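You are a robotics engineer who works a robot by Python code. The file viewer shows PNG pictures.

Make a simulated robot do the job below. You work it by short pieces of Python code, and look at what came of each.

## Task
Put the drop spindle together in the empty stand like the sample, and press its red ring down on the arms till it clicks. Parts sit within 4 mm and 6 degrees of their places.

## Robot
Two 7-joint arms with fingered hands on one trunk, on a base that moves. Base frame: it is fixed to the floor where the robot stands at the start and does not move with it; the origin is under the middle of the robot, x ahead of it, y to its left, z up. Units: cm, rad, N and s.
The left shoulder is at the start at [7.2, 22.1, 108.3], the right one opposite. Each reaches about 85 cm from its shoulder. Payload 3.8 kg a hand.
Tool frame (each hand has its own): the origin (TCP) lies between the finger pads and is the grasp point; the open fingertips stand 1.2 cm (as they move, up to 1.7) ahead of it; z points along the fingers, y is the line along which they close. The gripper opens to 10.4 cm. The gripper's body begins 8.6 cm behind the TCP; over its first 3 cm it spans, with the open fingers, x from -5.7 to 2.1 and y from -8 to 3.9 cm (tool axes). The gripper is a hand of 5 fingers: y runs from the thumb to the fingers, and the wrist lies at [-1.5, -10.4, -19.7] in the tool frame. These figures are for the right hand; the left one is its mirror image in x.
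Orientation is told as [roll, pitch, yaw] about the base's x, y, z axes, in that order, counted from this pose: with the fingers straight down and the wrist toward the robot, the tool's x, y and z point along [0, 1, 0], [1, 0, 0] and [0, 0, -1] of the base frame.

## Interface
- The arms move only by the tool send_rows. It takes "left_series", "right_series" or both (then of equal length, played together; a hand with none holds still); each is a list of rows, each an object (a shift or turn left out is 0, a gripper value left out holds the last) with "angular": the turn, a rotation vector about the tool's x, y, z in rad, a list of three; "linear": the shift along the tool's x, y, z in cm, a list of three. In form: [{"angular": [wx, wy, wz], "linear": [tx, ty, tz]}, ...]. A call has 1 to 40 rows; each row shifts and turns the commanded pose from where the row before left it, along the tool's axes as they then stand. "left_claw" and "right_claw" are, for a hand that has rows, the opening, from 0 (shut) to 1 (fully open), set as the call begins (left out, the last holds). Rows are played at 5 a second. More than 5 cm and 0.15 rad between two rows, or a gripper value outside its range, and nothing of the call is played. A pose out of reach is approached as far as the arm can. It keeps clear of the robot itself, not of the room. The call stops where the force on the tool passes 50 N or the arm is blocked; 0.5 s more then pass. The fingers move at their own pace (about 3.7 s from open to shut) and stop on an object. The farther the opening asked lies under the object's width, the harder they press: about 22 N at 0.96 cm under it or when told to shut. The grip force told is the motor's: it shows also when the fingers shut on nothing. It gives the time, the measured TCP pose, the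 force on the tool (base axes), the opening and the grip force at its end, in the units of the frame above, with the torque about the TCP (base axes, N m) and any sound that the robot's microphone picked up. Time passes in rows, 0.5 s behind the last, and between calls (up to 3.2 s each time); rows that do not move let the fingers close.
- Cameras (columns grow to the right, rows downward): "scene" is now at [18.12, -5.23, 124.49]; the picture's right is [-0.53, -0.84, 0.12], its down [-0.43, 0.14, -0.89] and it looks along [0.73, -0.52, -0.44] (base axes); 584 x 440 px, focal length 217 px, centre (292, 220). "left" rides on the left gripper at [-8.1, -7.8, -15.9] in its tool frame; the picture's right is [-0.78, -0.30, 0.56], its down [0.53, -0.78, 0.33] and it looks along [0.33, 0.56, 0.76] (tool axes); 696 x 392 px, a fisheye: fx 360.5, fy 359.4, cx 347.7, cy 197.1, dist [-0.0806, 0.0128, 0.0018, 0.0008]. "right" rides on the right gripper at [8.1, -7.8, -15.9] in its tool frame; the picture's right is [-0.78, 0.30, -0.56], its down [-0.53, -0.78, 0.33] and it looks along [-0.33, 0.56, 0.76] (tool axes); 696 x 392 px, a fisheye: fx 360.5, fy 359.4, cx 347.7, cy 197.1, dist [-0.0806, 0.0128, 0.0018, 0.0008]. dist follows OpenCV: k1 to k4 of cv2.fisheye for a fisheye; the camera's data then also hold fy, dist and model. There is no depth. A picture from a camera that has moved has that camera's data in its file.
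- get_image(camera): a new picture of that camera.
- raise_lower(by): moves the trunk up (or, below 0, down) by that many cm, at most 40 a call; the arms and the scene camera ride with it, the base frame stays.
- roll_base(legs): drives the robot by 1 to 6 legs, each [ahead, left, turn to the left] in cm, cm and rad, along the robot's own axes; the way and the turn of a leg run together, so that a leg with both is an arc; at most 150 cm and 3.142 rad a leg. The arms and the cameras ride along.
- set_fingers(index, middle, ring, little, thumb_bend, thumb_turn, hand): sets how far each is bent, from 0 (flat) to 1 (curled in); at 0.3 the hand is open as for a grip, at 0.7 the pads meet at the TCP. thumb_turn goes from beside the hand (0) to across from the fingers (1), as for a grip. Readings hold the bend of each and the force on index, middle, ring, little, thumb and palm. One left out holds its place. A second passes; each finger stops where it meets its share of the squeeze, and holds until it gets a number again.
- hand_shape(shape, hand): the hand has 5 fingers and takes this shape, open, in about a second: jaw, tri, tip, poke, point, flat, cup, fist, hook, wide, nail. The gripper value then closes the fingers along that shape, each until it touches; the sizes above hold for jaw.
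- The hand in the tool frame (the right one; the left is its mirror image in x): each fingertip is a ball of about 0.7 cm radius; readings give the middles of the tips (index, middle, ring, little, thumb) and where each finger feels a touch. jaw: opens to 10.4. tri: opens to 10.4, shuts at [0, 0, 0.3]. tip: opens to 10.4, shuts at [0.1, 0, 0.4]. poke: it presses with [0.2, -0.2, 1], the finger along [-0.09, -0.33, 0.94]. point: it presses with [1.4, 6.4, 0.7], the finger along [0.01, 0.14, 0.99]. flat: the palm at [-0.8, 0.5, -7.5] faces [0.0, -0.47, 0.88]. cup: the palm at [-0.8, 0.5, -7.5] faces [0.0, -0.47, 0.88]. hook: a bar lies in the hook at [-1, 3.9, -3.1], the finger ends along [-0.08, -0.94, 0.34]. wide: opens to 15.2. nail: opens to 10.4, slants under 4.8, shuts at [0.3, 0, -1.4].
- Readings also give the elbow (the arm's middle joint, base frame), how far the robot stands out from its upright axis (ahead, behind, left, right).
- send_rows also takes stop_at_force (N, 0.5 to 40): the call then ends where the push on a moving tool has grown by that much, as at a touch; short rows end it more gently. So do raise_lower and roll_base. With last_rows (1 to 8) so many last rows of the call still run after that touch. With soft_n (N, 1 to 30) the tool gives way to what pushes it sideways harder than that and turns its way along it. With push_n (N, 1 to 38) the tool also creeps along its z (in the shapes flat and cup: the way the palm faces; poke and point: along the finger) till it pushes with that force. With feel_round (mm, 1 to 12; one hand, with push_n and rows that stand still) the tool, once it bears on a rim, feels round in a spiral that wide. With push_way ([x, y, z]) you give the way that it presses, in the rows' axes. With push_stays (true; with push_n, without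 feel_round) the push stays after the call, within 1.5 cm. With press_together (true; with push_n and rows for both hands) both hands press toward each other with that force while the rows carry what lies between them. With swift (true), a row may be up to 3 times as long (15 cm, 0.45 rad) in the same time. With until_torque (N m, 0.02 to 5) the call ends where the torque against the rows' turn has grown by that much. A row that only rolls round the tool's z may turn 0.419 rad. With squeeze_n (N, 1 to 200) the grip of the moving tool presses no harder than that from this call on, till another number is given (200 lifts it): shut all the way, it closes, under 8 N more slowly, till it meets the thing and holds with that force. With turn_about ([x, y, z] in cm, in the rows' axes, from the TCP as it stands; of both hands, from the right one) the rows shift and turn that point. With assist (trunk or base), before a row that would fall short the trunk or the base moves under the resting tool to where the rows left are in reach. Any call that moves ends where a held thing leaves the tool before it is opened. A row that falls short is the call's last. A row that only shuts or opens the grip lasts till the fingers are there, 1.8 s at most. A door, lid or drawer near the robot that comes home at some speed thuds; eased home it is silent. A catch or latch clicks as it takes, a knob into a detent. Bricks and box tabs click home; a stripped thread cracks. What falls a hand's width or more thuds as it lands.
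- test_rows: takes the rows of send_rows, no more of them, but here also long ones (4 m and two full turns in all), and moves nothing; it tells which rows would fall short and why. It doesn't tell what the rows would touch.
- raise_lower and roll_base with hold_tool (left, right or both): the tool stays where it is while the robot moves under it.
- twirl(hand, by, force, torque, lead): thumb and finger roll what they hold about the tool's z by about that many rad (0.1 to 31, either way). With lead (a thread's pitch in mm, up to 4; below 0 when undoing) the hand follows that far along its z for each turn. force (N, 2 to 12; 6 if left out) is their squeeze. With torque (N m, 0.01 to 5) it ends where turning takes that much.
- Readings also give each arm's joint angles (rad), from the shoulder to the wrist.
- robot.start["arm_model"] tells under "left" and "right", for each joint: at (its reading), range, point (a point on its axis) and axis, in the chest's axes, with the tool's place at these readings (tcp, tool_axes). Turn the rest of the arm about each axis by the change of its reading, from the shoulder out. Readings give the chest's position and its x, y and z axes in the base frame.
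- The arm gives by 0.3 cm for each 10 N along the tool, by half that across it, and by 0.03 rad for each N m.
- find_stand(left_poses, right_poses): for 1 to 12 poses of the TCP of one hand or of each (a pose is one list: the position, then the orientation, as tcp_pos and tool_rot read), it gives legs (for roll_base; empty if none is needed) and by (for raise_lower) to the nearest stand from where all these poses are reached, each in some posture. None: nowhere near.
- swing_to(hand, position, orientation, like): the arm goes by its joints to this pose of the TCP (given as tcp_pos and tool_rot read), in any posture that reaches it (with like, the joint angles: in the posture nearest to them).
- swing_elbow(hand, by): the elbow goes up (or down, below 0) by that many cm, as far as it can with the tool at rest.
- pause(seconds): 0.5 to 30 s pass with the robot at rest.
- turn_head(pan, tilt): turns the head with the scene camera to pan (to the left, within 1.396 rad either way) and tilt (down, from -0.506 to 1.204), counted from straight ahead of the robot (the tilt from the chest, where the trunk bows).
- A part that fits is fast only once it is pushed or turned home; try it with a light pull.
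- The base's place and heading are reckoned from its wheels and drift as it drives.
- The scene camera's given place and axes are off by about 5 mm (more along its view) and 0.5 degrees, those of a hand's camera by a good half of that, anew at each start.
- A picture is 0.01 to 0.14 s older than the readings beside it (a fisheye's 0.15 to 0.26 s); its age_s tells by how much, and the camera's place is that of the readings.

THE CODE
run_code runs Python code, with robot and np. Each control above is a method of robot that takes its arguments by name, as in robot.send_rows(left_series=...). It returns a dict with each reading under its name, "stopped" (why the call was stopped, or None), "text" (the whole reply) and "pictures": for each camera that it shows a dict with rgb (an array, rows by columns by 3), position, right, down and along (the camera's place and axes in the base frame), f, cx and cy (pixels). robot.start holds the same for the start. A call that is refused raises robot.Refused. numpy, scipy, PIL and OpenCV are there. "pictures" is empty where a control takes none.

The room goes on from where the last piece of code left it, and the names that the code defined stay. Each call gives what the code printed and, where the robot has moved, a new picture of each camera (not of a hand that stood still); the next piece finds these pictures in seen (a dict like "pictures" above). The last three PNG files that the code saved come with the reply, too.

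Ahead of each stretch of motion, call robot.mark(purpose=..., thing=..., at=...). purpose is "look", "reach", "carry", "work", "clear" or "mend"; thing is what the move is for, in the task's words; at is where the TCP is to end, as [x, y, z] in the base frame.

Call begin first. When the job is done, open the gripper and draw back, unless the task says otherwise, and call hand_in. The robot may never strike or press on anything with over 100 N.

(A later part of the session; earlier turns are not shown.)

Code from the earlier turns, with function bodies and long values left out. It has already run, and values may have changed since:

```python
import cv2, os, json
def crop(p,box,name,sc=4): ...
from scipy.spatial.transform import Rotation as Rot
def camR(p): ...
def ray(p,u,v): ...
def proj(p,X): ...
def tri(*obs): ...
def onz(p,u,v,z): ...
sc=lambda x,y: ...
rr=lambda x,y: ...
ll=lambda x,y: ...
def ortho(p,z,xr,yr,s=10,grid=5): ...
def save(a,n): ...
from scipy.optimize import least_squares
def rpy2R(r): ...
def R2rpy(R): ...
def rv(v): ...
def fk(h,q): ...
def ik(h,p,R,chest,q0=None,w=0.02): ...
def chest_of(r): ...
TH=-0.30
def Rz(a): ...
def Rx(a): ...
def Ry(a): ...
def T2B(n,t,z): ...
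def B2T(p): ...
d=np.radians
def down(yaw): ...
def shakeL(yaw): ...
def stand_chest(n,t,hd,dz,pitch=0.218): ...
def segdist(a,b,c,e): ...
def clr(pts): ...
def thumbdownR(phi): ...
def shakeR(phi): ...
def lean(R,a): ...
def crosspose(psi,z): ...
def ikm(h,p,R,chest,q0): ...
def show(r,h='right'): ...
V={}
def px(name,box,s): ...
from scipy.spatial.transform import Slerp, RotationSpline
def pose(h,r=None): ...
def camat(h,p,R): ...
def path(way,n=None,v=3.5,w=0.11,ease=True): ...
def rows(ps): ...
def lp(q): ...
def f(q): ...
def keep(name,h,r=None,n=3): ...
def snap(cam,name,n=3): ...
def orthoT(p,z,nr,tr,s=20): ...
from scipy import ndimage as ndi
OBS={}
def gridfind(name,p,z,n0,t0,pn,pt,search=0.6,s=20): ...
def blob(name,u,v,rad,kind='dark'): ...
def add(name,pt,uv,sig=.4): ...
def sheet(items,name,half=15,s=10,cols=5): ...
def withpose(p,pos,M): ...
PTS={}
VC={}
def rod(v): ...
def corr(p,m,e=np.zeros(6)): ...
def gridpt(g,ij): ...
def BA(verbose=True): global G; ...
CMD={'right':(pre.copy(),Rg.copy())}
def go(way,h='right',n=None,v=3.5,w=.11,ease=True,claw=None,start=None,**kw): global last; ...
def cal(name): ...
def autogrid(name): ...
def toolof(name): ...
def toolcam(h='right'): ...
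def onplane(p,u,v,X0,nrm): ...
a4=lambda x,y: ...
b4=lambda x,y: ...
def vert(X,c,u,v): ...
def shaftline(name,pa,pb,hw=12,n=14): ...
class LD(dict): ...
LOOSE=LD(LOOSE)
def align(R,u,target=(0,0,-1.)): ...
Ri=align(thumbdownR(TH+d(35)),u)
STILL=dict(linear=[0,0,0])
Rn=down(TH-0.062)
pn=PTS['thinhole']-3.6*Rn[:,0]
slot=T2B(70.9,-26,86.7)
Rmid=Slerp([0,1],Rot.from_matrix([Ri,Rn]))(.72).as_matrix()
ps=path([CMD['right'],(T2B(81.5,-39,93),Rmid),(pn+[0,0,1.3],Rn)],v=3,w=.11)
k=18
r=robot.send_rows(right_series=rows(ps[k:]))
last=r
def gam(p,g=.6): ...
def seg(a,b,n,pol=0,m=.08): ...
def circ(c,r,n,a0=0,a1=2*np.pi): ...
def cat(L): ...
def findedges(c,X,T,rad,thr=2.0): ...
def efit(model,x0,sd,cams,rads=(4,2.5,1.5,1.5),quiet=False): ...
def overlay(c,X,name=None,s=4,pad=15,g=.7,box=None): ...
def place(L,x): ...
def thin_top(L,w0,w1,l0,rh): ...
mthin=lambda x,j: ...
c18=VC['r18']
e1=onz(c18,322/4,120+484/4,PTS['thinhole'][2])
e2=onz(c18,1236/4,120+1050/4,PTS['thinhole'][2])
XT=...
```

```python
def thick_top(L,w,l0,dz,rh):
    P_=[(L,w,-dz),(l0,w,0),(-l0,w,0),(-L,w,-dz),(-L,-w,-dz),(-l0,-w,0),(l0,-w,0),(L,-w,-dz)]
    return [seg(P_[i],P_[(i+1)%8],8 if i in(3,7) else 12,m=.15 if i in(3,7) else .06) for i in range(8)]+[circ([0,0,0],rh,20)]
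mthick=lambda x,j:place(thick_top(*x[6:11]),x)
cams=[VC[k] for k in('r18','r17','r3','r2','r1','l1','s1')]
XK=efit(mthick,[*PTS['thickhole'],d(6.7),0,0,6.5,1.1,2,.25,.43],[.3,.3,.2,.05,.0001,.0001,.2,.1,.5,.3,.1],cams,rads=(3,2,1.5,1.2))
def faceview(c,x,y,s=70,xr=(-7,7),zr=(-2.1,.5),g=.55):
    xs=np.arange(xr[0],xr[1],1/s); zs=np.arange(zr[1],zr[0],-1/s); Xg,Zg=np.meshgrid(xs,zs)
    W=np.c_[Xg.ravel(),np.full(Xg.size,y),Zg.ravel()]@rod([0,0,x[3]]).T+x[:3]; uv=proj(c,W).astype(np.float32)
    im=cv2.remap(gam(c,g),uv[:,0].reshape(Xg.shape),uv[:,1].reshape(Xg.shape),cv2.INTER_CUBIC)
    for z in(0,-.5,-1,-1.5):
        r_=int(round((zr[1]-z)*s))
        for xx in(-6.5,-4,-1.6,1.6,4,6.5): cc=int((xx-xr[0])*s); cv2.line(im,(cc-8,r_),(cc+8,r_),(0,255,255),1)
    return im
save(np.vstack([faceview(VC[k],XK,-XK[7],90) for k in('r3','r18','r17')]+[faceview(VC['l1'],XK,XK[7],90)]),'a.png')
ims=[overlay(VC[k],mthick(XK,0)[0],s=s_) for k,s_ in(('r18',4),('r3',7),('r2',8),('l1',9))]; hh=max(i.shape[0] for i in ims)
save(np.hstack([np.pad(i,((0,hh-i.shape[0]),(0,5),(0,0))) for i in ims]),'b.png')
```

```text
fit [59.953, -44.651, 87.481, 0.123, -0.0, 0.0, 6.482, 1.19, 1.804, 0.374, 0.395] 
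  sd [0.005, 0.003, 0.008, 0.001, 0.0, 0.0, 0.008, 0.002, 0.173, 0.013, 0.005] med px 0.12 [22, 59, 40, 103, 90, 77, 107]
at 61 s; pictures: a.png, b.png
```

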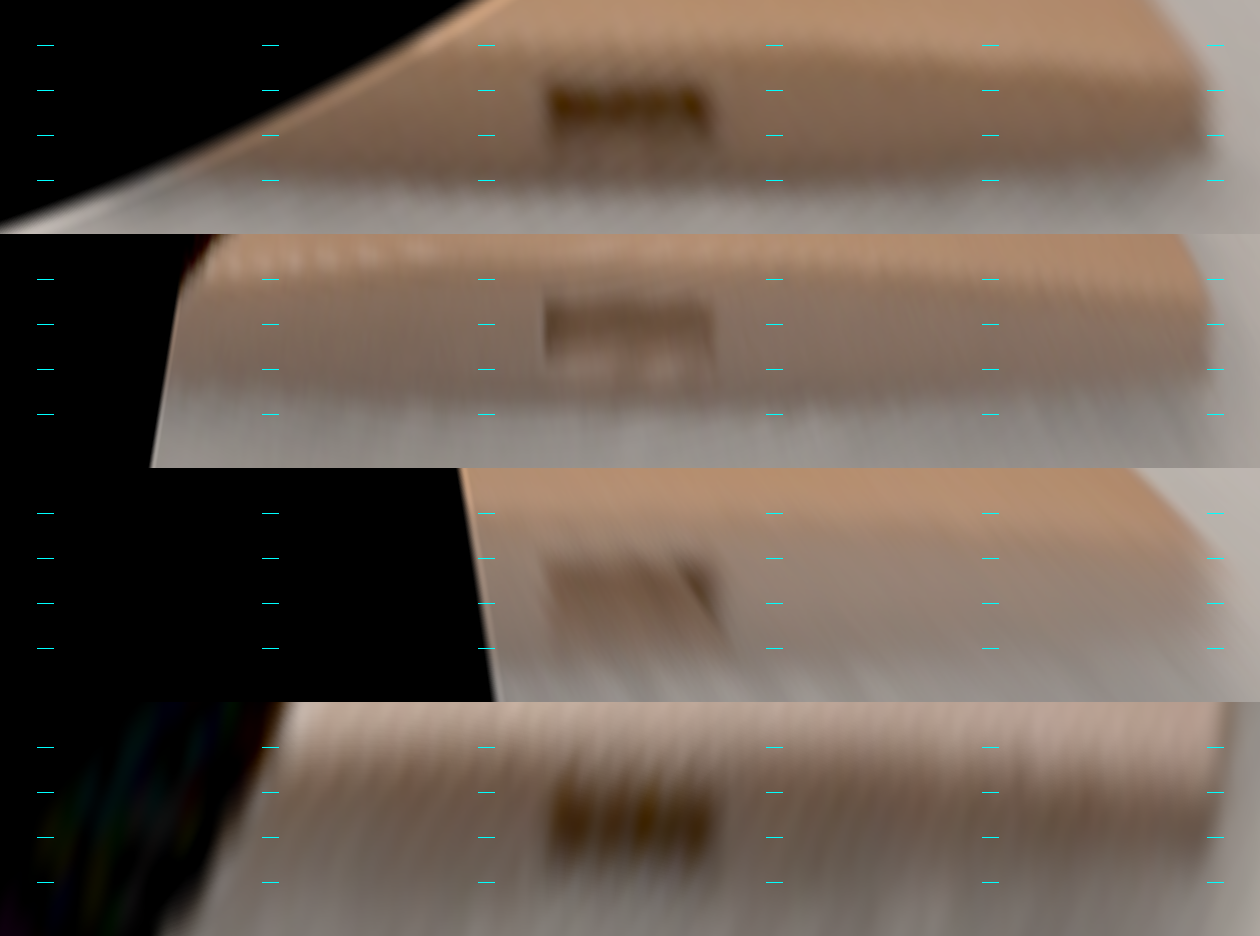

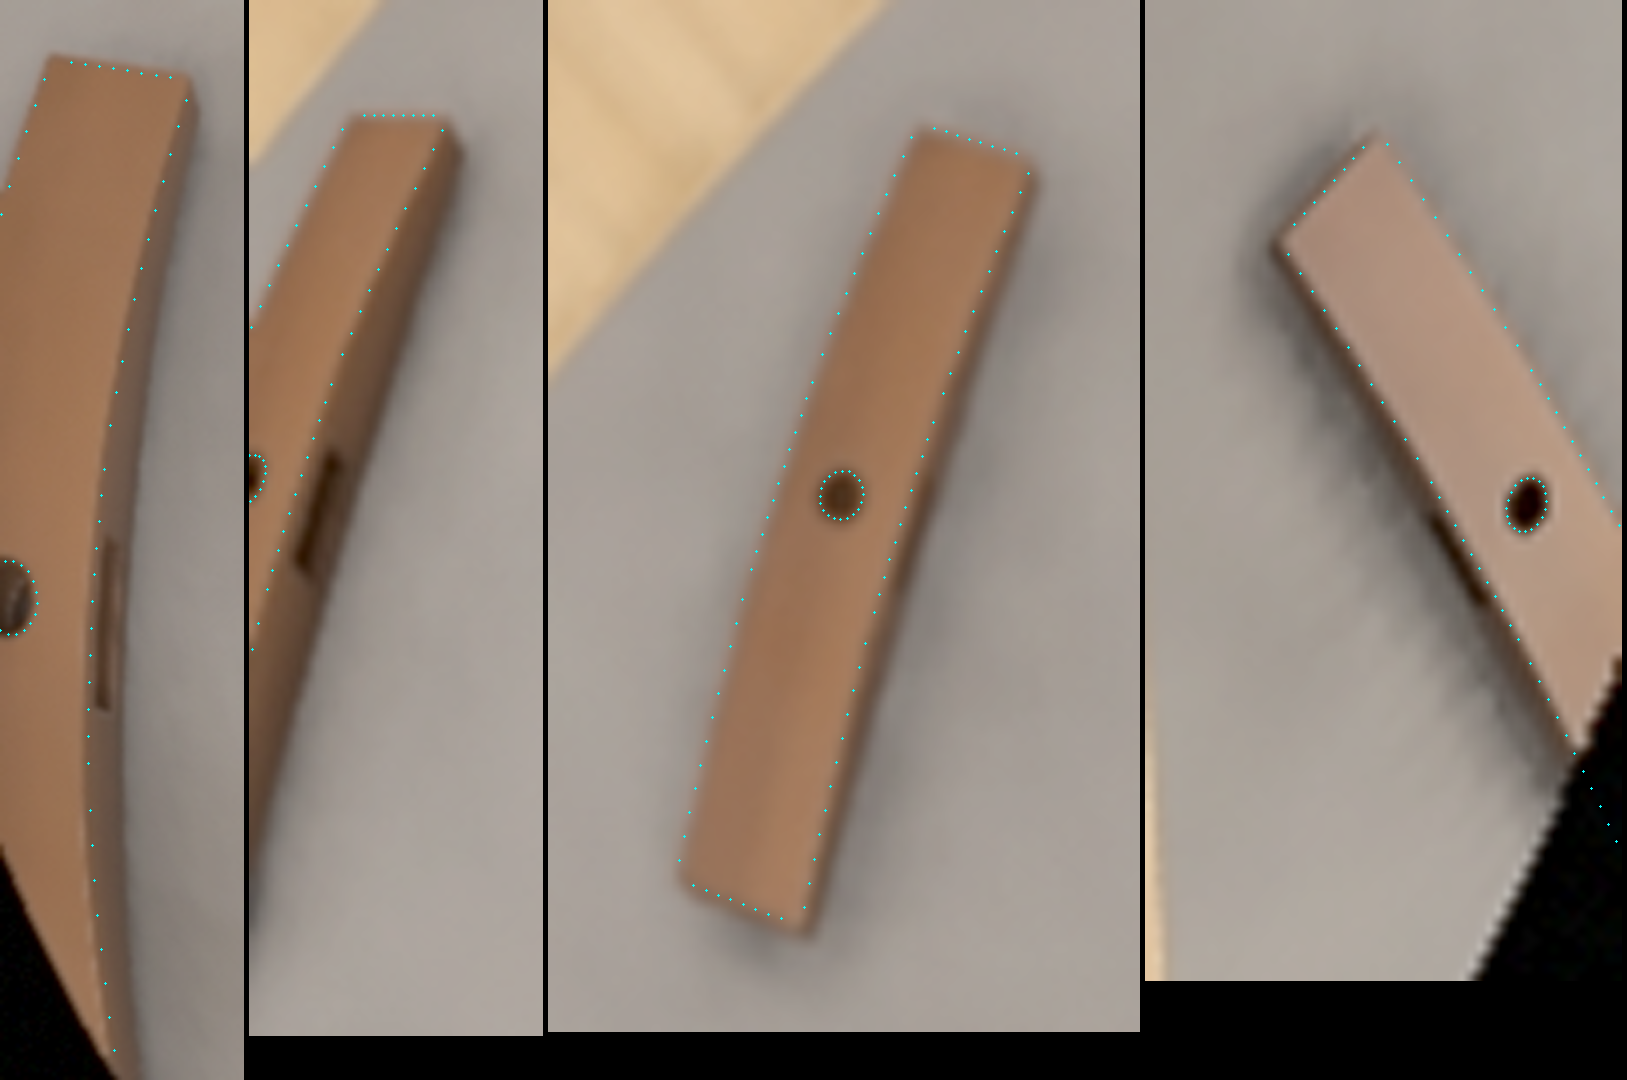

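```python
Rn=down(XT[3]-np.pi/2)@Rx(d(-4)); PINCH=np.array([.25,-.08,-1.45])
tgt=XT[:3]-3.3*Rn[:,0]; tgt[2]=85.88+.72
pn=tgt-Rn@PINCH
robot.mark(purpose='reach',thing='light arm of the drop spindle',at=[float(x) for x in pn])
r=go([(pn+[.5,-.3,1.5],Rn),(pn+[0,0,.45],Rn)],v=1.6); show(r)
keep('r20','right')
def register(name,extra={},quiet=False):
    n=autogrid(name); c=cal(name); ks=[k for k in OBS[name] if isinstance(k,tuple)]
    W=np.array([gridpt(G,k) for k in ks]+[PTS[k] for k in extra]); o=np.array([OBS[name][k][:2] for k in ks]+[extra[k] for k in extra])
    f=lambda e:np.r_[((proj(corr(c,np.zeros(6),e),W)-o)/.2).ravel(),e/np.array([.1]*3+[.002]*3)]
    s=least_squares(f,np.zeros(6),loss='soft_l1',x_scale=[.1]*3+[.002]*3); VC[name]=corr(c,np.zeros(6),s.x)
    if not quiet: print('reg',name,n,s.x[:3],s.x[3:]*1000,'rms',(np.std(s.fun[:-6])*.2).round(2))
    return VC[name]
def truetool(c):
    tc=toolcam(c['cam']); R=camR(c)@camR(tc).T; return c['position']-R@tc['position'],R
c20=register('r20'); print(truetool(c20)[0]-CMD['right'][0],Rot.from_matrix(truetool(c20)[1]@Rn.T).as_rotvec()*1000)
def thin_model(x,j,xmin=-2.0,side=1):
    L,w0,w1,l0,rh,t=x[6:12]; Ls=thin_top(L,w0,w1,l0,rh)+[seg([L,side*w1,-t],[l0,side*w0,-t],14),seg([l0,side*w0,-t],[-l0,side*w0,-t],14)]
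    m=cat(thin_top(6.5,.9,.6,2,.43)+[seg([6.5,0,0],[2,0,0],14),seg([2,0,0],[-2,0,0],14)])[0][:,0]>xmin
    X,T=place(Ls,x); return X[m],T[m]
XT2=efit(thin_model,[*XT,.62],[.3,.3,.001,.05,.0001,.0001,.001,.001,.001,.001,.001,.2],[c20],rads=(2.5,2,1.5))
overlay(c20,thin_model(XT2,0)[0],'a.png',4,box=(40,60,420,370))
x4=efit(lambda x,j:thin_model(x,j,-9),[*PTS['thinhole'],TH-.06+np.pi/2,0,0,*XT[6:],.62],[.3,.3,.1,.05,.0001,.0001,.1,.1,.1,.001,.1,.2],[VC[k] for k in('r3','r4','r7','r8')],rads=(2,1.5,1.5))
```

```text
stopped: None t 62.9
  tcp_pos [58.92, -57.82, 85.48]
  tool_rot [0.008, -0.072, -0.385]
  contact_force [-0.1, 0.0, -0.2]
  ft_torque [0.0, 0.0, -0.03]
  grip_width 2.62
  finger_force 0.0
  finger forces [0.0, 0.0, 0.0, 0.0, 0.0, 0.0]
  fingertips [[0.17, 2.11, -1.29], [-0.84, -0.42, -4.74], [-2.48, -0.71, -5.51], [-3.56, -0.81, -6.17], [0.22, -2.15, -1.54]]
  joint angles [-0.274, 0.311, 0.469, 2.182, 0.332, -1.241, 0.19]
  elbow [16.66, -47.46, 94.62]
  + right joints allow a turn about the tool's z of [4.014, -3.665]
  + stops so far 2
reg r20 1 [-0.41 -0.23  0.03] [-0.99  0.41 -3.71] rms 0.0
[-0.44 -0.49 -0.08] [ 2.49 -6.31  6.03]
fit [60.065, -54.245, 86.514, 1.212, -0.0, 0.0, 6.521, 0.895, 0.592, 1.978, 0.441, 0.599] 
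  sd [0.006, 0.01, 0.001, 0.002, 0.0, 0.0, 0.001, 0.001, 0.001, 0.001, 0.001, 0.022] med px 0.52 [38]
fit [65.402, -58.547, 86.506, 1.207, 0.0, -0.0, 6.502, 0.89, 0.589, 1.978, 0.405, 0.689] 
  sd [0.01, 0.007, 0.012, 0.0, 0.0, 0.0, 0.006, 0.002, 0.003, 0.001, 0.003, 0.006] med px 0.01 [117, 144, 144, 144]
at 63 s; pictures: scene, right, a.png
```

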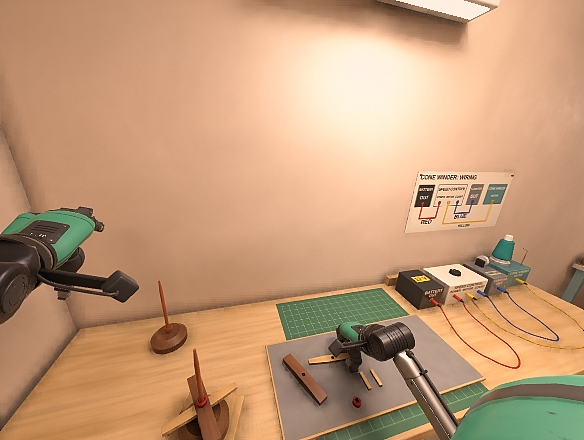

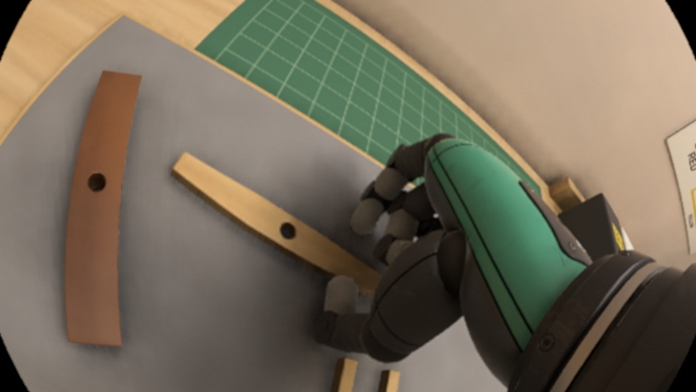

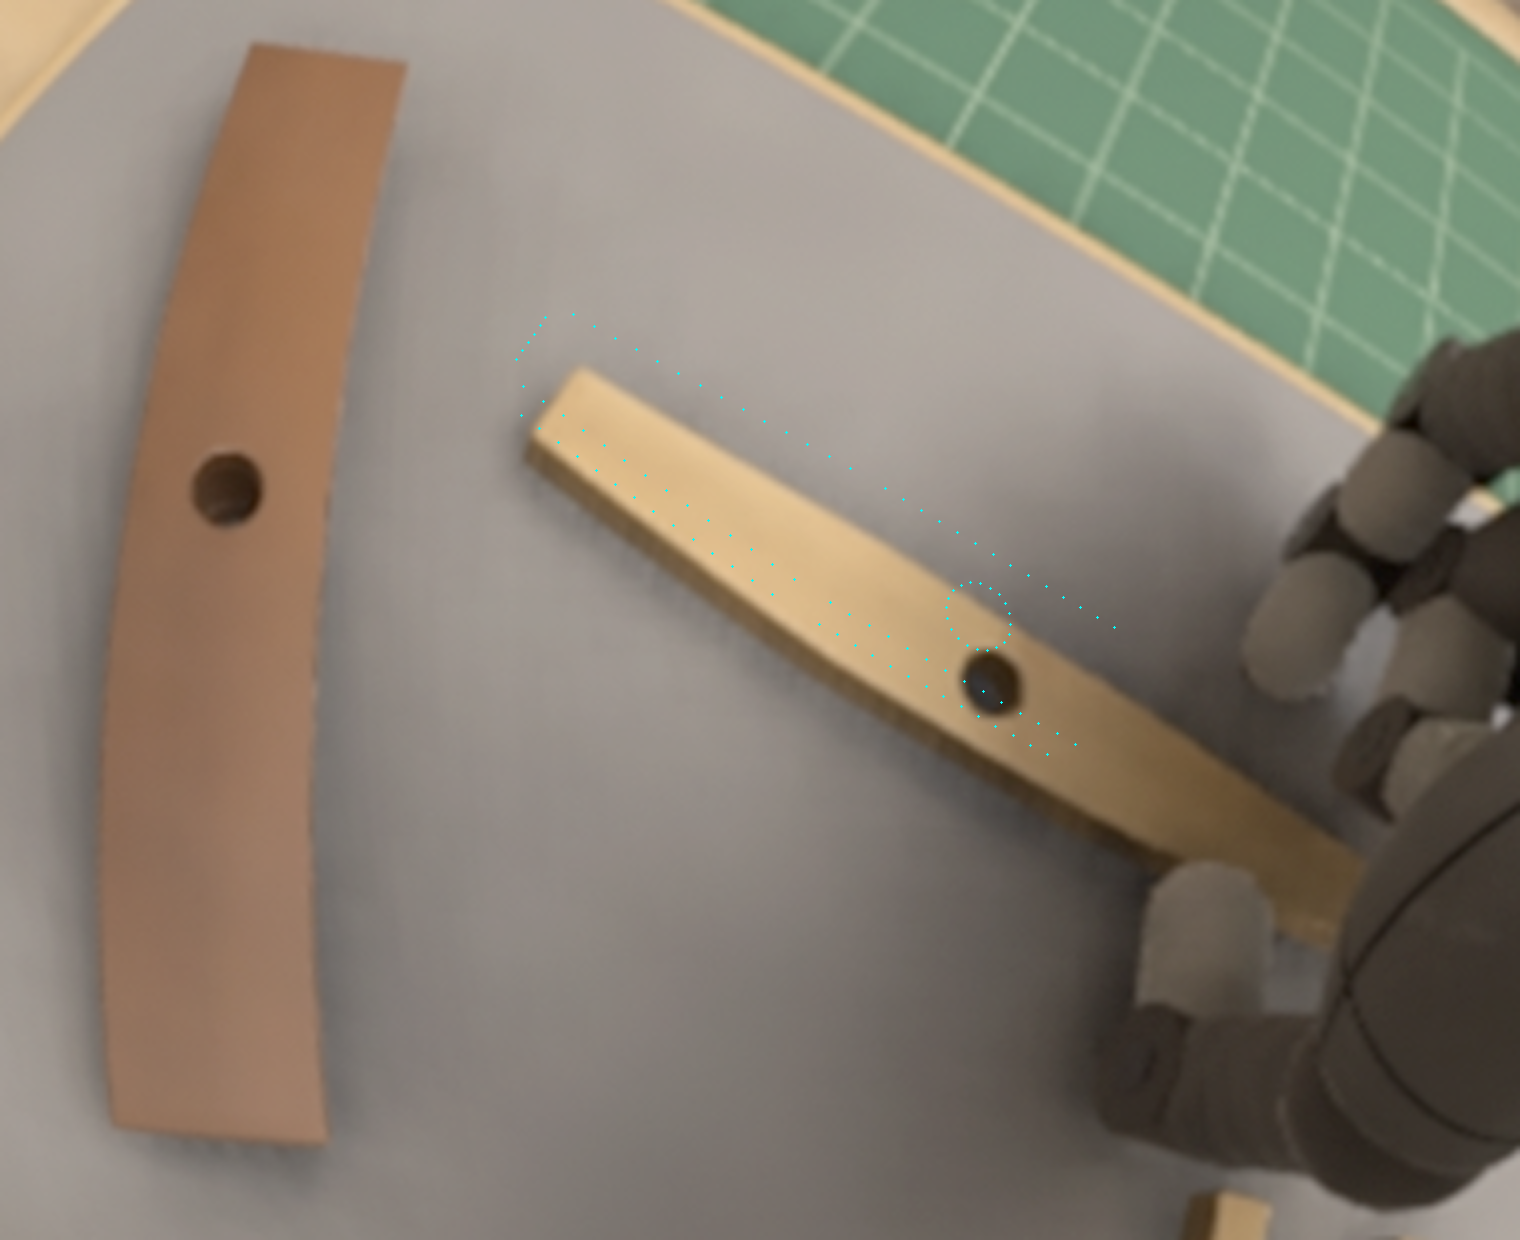

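```python
keep('r20','right'); keep('s20','scene'); keep('l20','left'); c20=cal('r20'); print(toolof('r20')[0],CMD['right'][0],R2rpy(toolof('r20')[1]).round(3).tolist(),R2rpy(Rn).round(3).tolist(),last['robot x, y, heading'])
W=np.vstack([mthick(XK,0)[0],mthin(XT,0)[0],[gridpt(G,(i,j)) for i in range(6) for j in range(12)]])
overlay(c20,W,'a.png',3,box=(0,0,480,392)); overlay(cal('s20'),W,'b.png',6,box=(250,280,450,440))
print(proj(cal('l20'),PTS['tip']),OBS['l16']['tip']); sheet([('l20',proj(cal('l20'),PTS['tip'])[0])],'c.png',cols=1)
```

```text
[ 58.87 -57.88  85.49] [ 58.85 -57.66  85.61] [0.006, -0.075, -0.384] [0.0, -0.07, -0.394] [20.46, -14.98, -0.004]
[[553.95 208.44]] (554.25, 209.0, 0.35)
at 63 s; pictures: a.png, b.png, c.png
```

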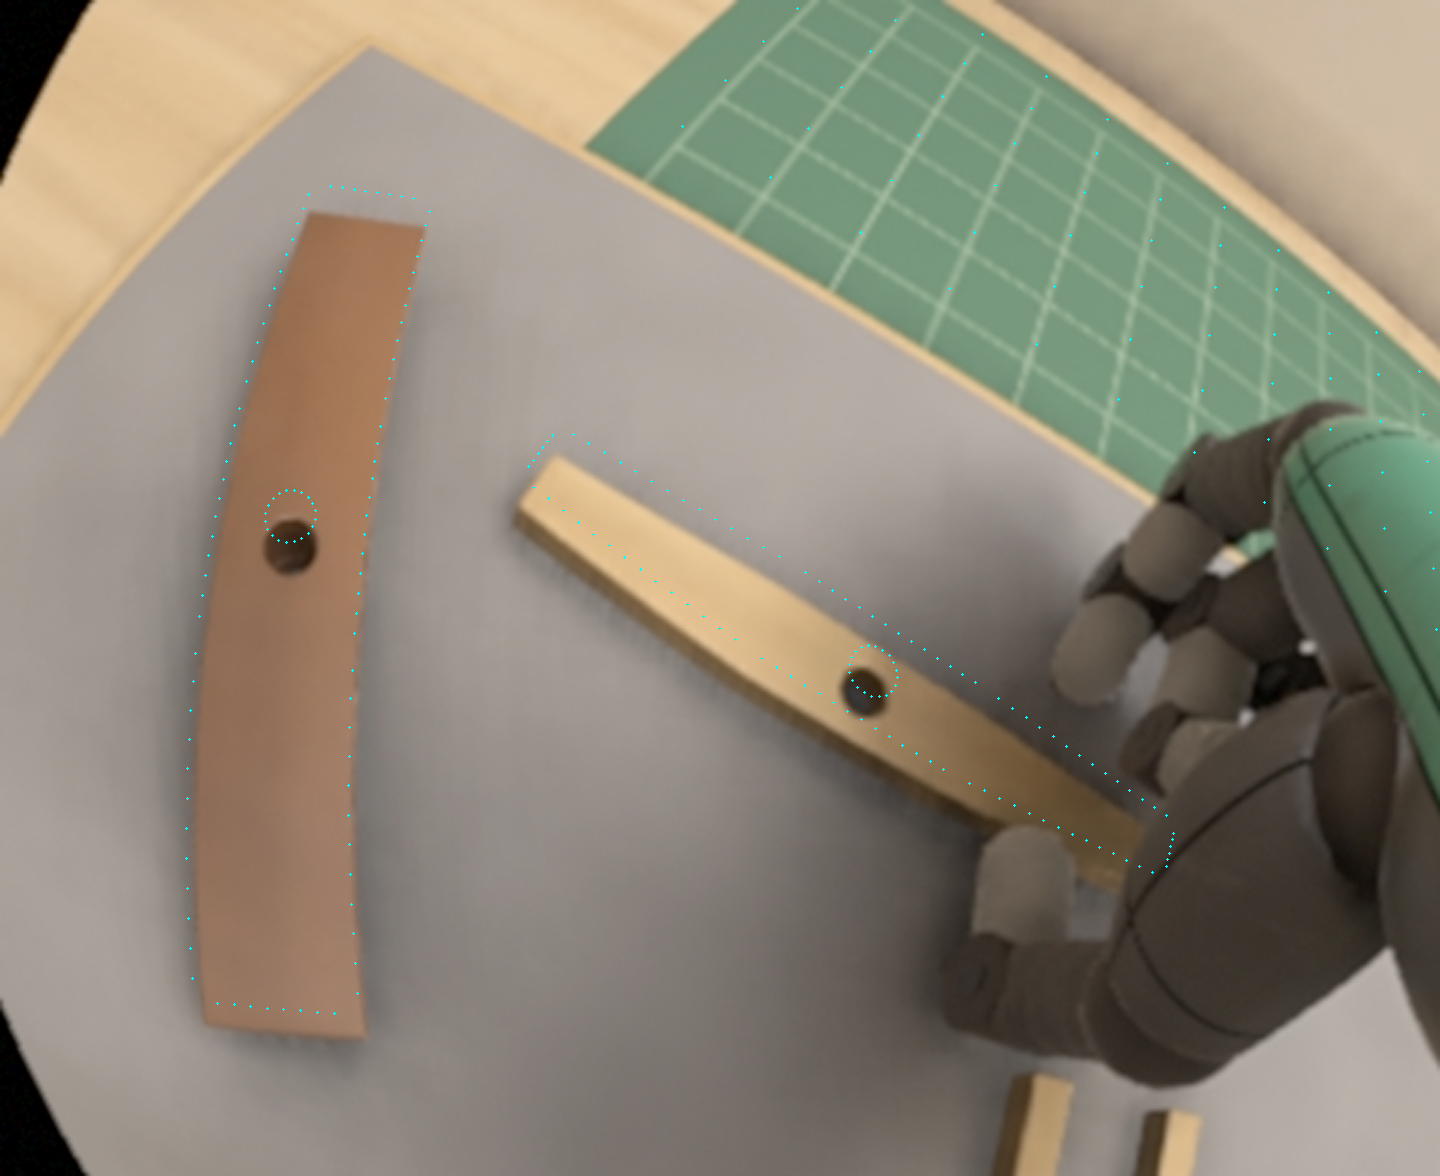

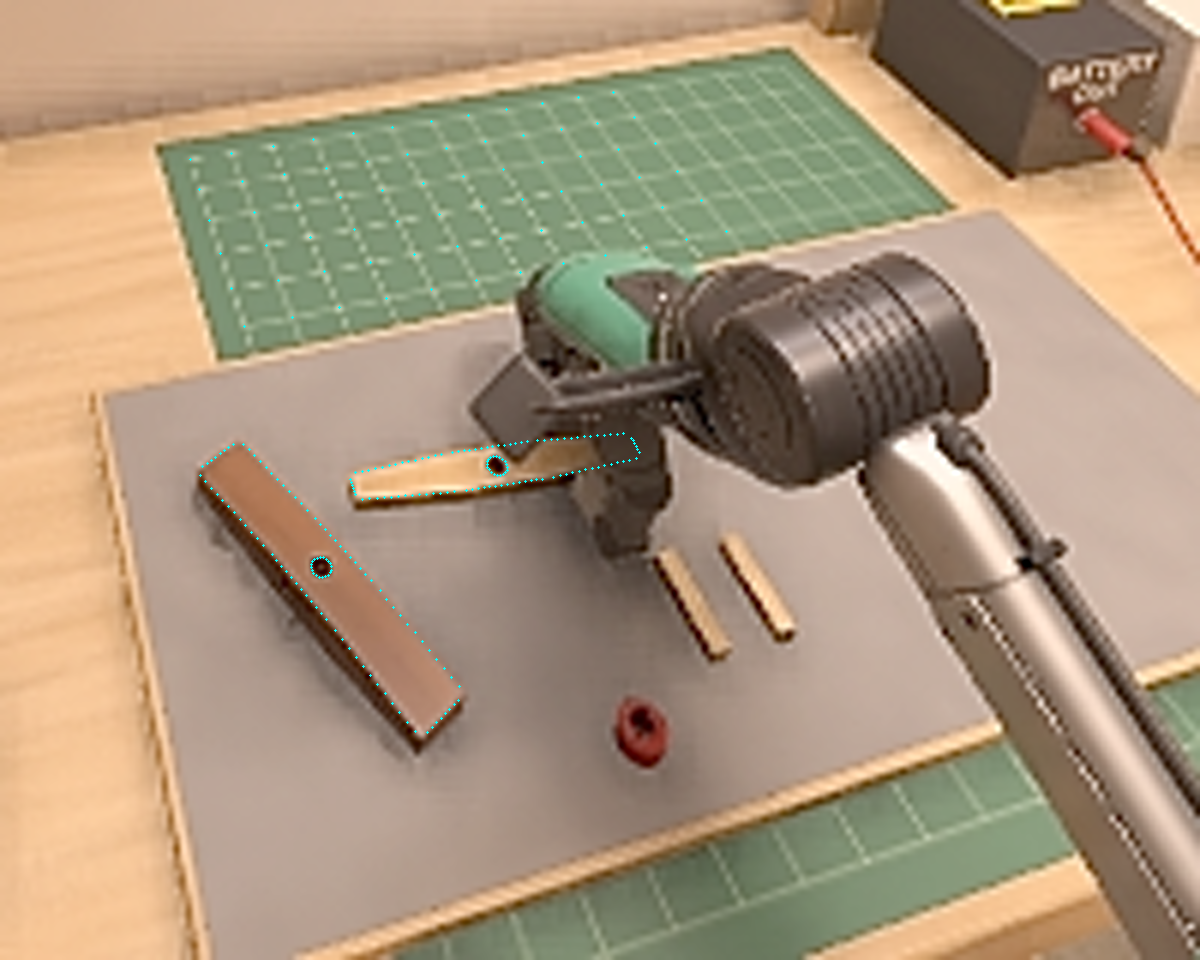

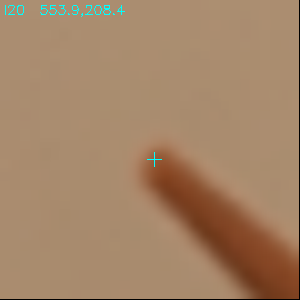

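```python
old=V['r20']; r=robot.pause(seconds=.5); last=r; show(r)
keep('r20','right'); c20=cal('r20'); print(toolof('r20')[0],V['r20']['tries'],V['r20']['age_s'],np.std(old['rgb'].astype(float)-V['r20']['rgb']))
overlay(c20,W,'a.png',3,box=(0,0,480,392))
```

```text
stopped: None t 63.4
  tcp_pos [58.92, -57.83, 85.48]
  tool_rot [0.008, -0.072, -0.385]
  contact_force [-0.4, 0.6, 0.6]
  ft_torque [0.03, 0.02, 0.0]
  grip_width 2.62
  finger_force 0.0
  finger forces [0.0, 0.1, 0.1, 0.0, 0.0, 0.0]
  fingertips [[0.17, 2.11, -1.29], [-0.84, -0.42, -4.74], [-2.48, -0.71, -5.51], [-3.56, -0.81, -6.17], [0.22, -2.15, -1.54]]
  joint angles [-0.274, 0.311, 0.471, 2.182, 0.333, -1.241, 0.19]
  elbow [16.66, -47.46, 94.62]
  + left_mean force [0.14, -0.17, -0.05]
  + right_mean force [-0.29, 0.02, 0.47]
  + stops so far 2
[ 58.87 -57.88  85.49] 11 0.203 13.545992888550947
at 63 s; pictures: scene, a.png
```

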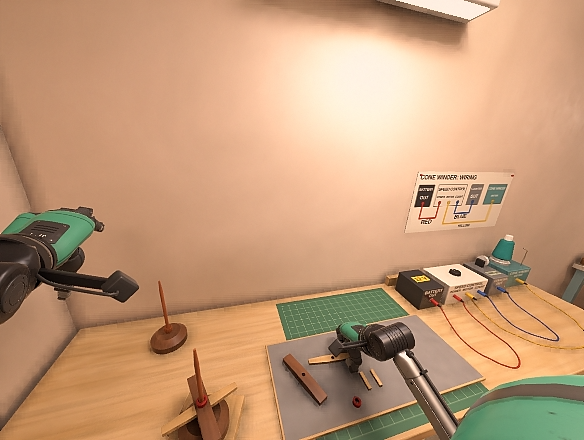

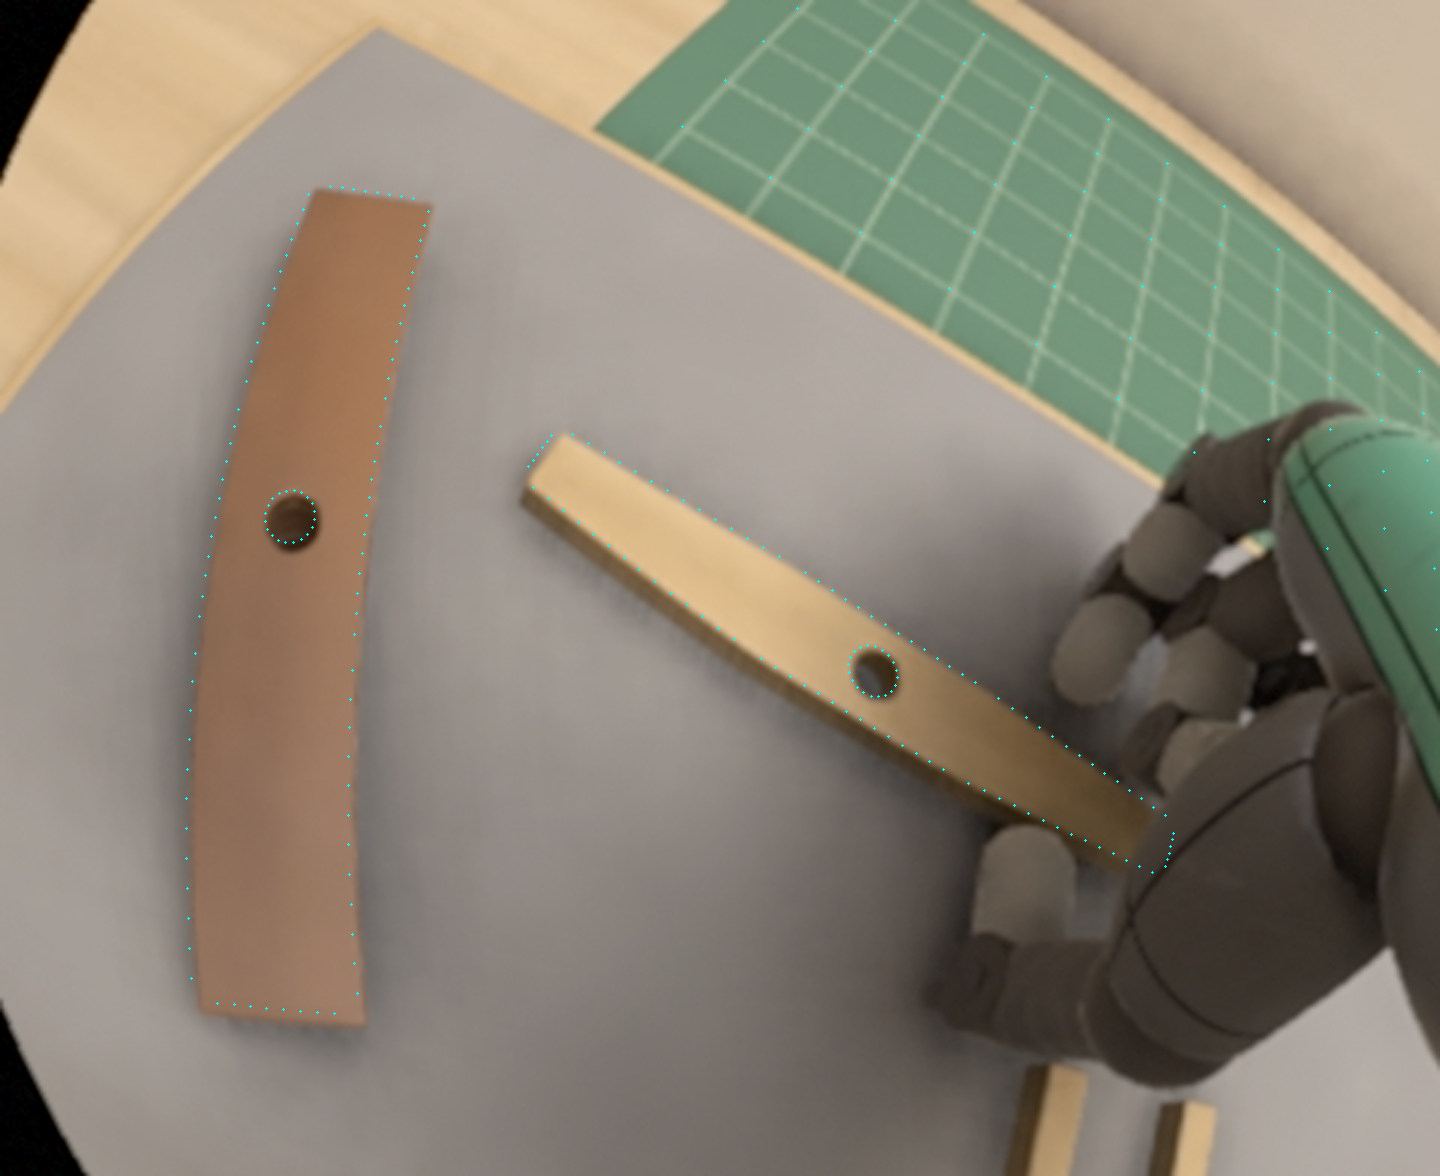

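```python
for k in('r4','r11','r12','r13','r16','r17','r18'): LOOSE[k]=5
for k in('r3','r6','r7','r8','r10','r20'): LOOSE[k]=1.6
print(autogrid('r20'),autogrid('r10')); add('r10','thinhole',blob('r10',88,12.5,8),.35)
add('r20','thickhole',blob('r20',97,173.5,13),.4); add('r20','thin2',(875/3-.5,674/3-.5),.5)
BA(False)
def look(tag,cams=('right',),wait=True):
    global last
    if wait: last=robot.pause(seconds=.5)
    for c in cams: keep(c[0]+str(tag),c)
c20=VC['r20']; print(truetool(c20)[0]-CMD['right'][0],Rot.from_matrix(truetool(c20)[1]@Rn.T).as_rotvec()*1000)
x4=efit(lambda x,j:thin_model(x,j,-9),[*PTS['thinhole'],*x4[3:]],[.3,.3,.1,.05,.0001,.0001,.1,.1,.1,.001,.1,.2],[VC[k] for k in('r3','r4','r7','r8')],rads=(2,1.5,1.5))
XT2=efit(thin_model,[*PTS['thin2'][:2],x4[2],XT[3],0,0,*x4[6:]],[.3,.3,.001,.05,.0001,.0001,.1,.1,.1,.001,.1,.2],[c20],rads=(2.5,2,1.5))
XK=efit(mthick,[*PTS['thickhole'],*XK[3:]],[.3,.3,.2,.05,.0001,.0001,.2,.1,.5,.3,.1],[VC[k] for k in('r20','r18','r17','r3','r2','r1','l1','s1')],rads=(2,1.5,1.2))
overlay(c20,np.vstack([thin_model(XT2,0)[0],mthick(XK,0)[0]]),'a.png',4,box=(40,50,420,360))
p,R=truetool(c20); print('pinch point in tool',R.T@(XT2[:3]-3.3*np.array([np.cos(XT2[3]),np.sin(XT2[3]),0])-p))
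```

```text
47 42
right [ 0.13  0.06 -0.28] [-0.31 -0.18  3.48] sd [0.03 0.04 0.1 ]
left [0.03 0.09 0.57] [ 0.27 -1.64  3.5 ] sd [0.16 0.15 0.2 ]
scene [0.26 0.15 0.14] [-2.26 10.85 -0.06] sd [0.17 0.15 0.17]
grid [84.5056, -53.2428, 84.9892, -0.3049, 2.4175, 2.5323] [0.12 0.07 0.1 ]
foot [ 59.21 -65.06  87.42] [ 75.79 -44.66  87.42] [0.08 0.07 0.13]
foot12 [ 79.48 -34.49  93.19] [86.12 -9.46 93.19] [0.17 0.13 0.14]
foot13 [ 88.61 -19.32  89.24] [90.36  7.73 89.24] [0.17 0.15 0.12]
gc [ 86.68 -52.11  84.91] [ 98.21 -24.17  84.91] [0.14 0.09 0.13]
ring [ 49.55 -51.76  86.58] [ 62.63 -34.81  86.58] [0.07 0.08 0.13]
stand [ 88.8  -19.24  88.09] [90.52  7.86 88.09] [0.16 0.14 0.12]
thickhole [ 59.84 -44.7   87.52] [ 70.37 -25.02  87.52] [0.08 0.08 0.11]
thin2 [ 59.98 -54.32  86.55] [ 73.35 -34.17  86.55] [0.08 0.07 0.12]
thinhole [ 65.34 -58.57  86.54] [ 79.73 -36.65  86.54] [0.08 0.06 0.1 ]
tip [ 88.71 -19.26 104.75] [ 90.44   7.82 104.75] [0.33 0.15 0.22]
top [ 53.43 -83.44  87.34] [ 75.7  -63.92  87.34] [0.09 0.2  0.31]
top12 [ 81.01 -33.07 112.15] [ 87.16  -7.65 112.15] [0.32 0.19 0.2 ]
top13 [ 88.32 -19.13 108.54] [ 90.03   7.82 108.54] [0.79 0.15 0.44]
[ 0.01 -0.18 -0.09] [ 4.68 -6.25  9.14]
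fit [65.331, -58.562, 86.538, 1.21, 0.0, 0.0, 6.493, 0.889, 0.588, 1.978, 0.405, 0.689] 
  sd [0.01, 0.007, 0.012, 0.0, 0.0, 0.0, 0.006, 0.002, 0.003, 0.001, 0.003, 0.006] med px 0.0 [117, 144, 144, 144]
fit [59.976, -54.32, 86.538, 1.182, -0.0, -0.0, 6.462, 0.89, 0.585, 1.978, 0.429, 0.693] 
  sd [0.003, 0.005, 0.001, 0.001, 0.0, 0.0, 0.008, 0.003, 0.005, 0.001, 0.004, 0.008] med px 0.1 [110]
fit [59.85, -44.686, 87.517, 0.126, -0.0, 0.0, 6.514, 1.188, 1.735, 0.406, 0.415] 
  sd [0.004, 0.002, 0.007, 0.001, 0.0, 0.0, 0.005, 0.002, 0.151, 0.009, 0.003] med px 0.2 [107, 52, 59, 41, 103, 92, 77, 107]
pinch point in tool [ 0.38 -0.23 -1.04]
at 63 s; pictures: a.png
```

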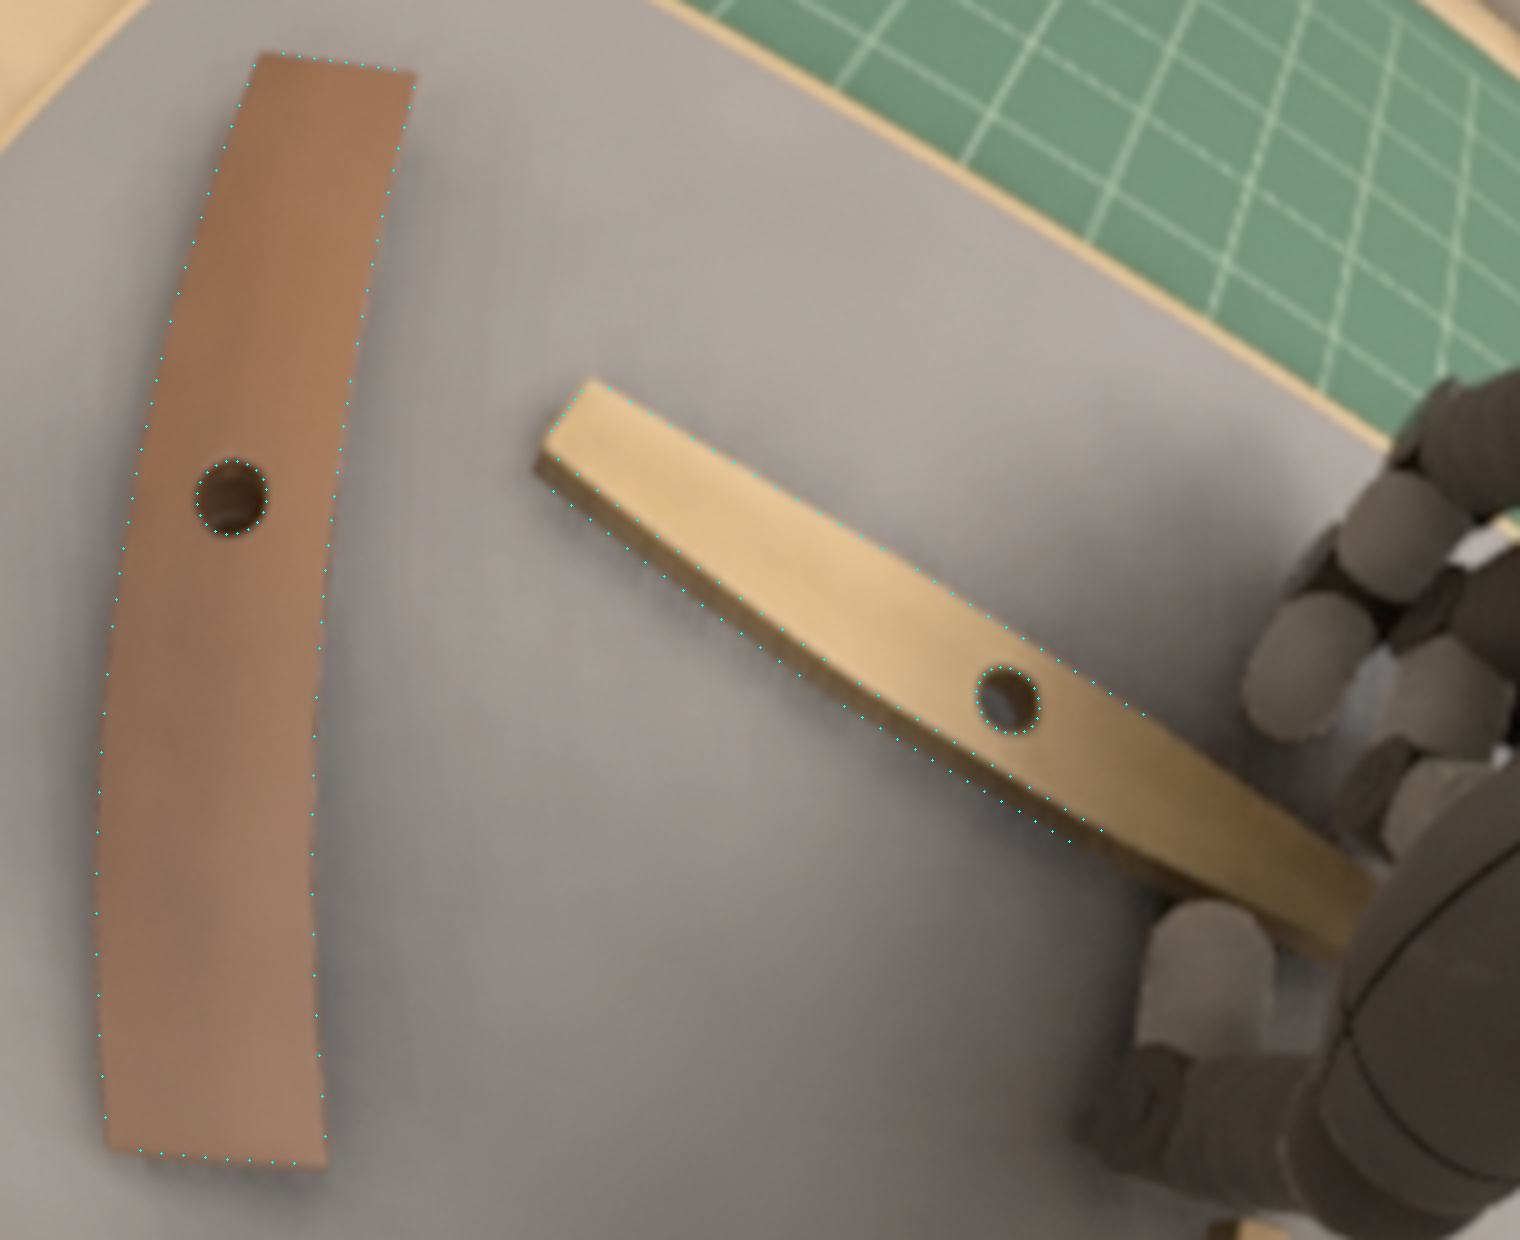

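```python
p0=CMD['right'][0]; p1=p0-.1*Rn[:,1]+[0,0,-.3]
r=robot.send_rows(right_series=rows([CMD['right'],(p1,Rn)])+[STILL]*4,push_n=2.5); last=r; show(r)
r=robot.send_rows(right_series=[STILL]*6,right_claw=0,squeeze_n=6,push_n=2.5); last=r; show(r)
look(21); c21=register('r21',{'thickhole':blob('r21',*proj(cal('r21'),PTS['thickhole'])[0],13)})
print(truetool(c21)[0]-p1)
FIX=[.001]*6
XT3=efit(thin_model,XT2,[.3,.3,.2,.05,.05,.1]+FIX,[c21],rads=(5,3,2,1.5))
overlay(c21,np.vstack([thin_model(XT3,0)[0],mthick(XK,0)[0]]),'a.png',4,box=(40,50,420,360))
```

```text
stopped: None t 64.6
  tcp_pos [58.84, -57.75, 85.24]
  tool_rot [0.008, -0.07, -0.384]
  contact_force [0.0, -1.0, 2.2]
  ft_torque [0.02, 0.03, 0.03]
  grip_width 2.69
  finger_force 0.1
  finger forces [0.0, 0.0, 0.1, 0.1, 3.1, 0.0]
  fingertips [[0.17, 2.11, -1.29], [-0.84, -0.42, -4.74], [-2.48, -0.71, -5.51], [-3.56, -0.81, -6.17], [0.22, -2.15, -1.54]]
  joint angles [-0.279, 0.307, 0.469, 2.18, 0.33, -1.234, 0.188]
  elbow [16.71, -47.19, 94.76]
  + left_mean force [-0.04, 0.27, -0.3]
  + right_mean force [-0.24, -0.23, 3.91]
  + right_touch [None, None, None, None, [-0.13, -2.3, -0.76]]
  + right joints allow a turn about the tool's z of [3.84, -3.665]
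  + stops so far 2
stopped: None t 66.8
  tcp_pos [58.68, -57.72, 85.13]
  tool_rot [0.007, -0.074, -0.384]
  contact_force [-0.4, -1.5, 3.0]
  ft_torque [0.02, 0.0, 0.0]
  grip_width 1.11
  finger_force 6.1
  finger forces [6.8, 0.0, 0.0, 0.0, 8.1, 0.0]
  fingertips [[0.3, 1.24, -1.27], [-0.87, -0.22, -5.7], [-2.47, -0.56, -6.42], [-3.69, -0.59, -6.81], [0.27, -1.57, -1.49]]
  joint angles [-0.281, 0.305, 0.469, 2.182, 0.33, -1.232, 0.188]
  elbow [16.52, -47.26, 94.55]
  + left_mean force [0.04, 0.16, 0.12]
  + right_mean force [-0.44, -0.1, 2.06]
  + right_touch [[0.32, 0.78, -1.3], None, None, None, [0.15, -0.98, -1.12]]
  + right joints allow a turn about the tool's z of [3.84, -3.665]
  + stops so far 2
reg r21 52 [-0.09  0.08 -0.  ] [ 0.05 -0.94 -1.28] rms 0.44
[-0.05 -0.15 -0.09]
fit [59.933, -54.265, 86.543, 1.196, -0.008, -0.002, 6.462, 0.89, 0.585, 1.978, 0.429, 0.692] 
  sd [0.014, 0.013, 0.029, 0.007, 0.011, 0.004, 0.001, 0.001, 0.001, 0.001, 0.001, 0.001] med px 0.1 [110]
at 67 s; pictures: scene, right, a.png
```

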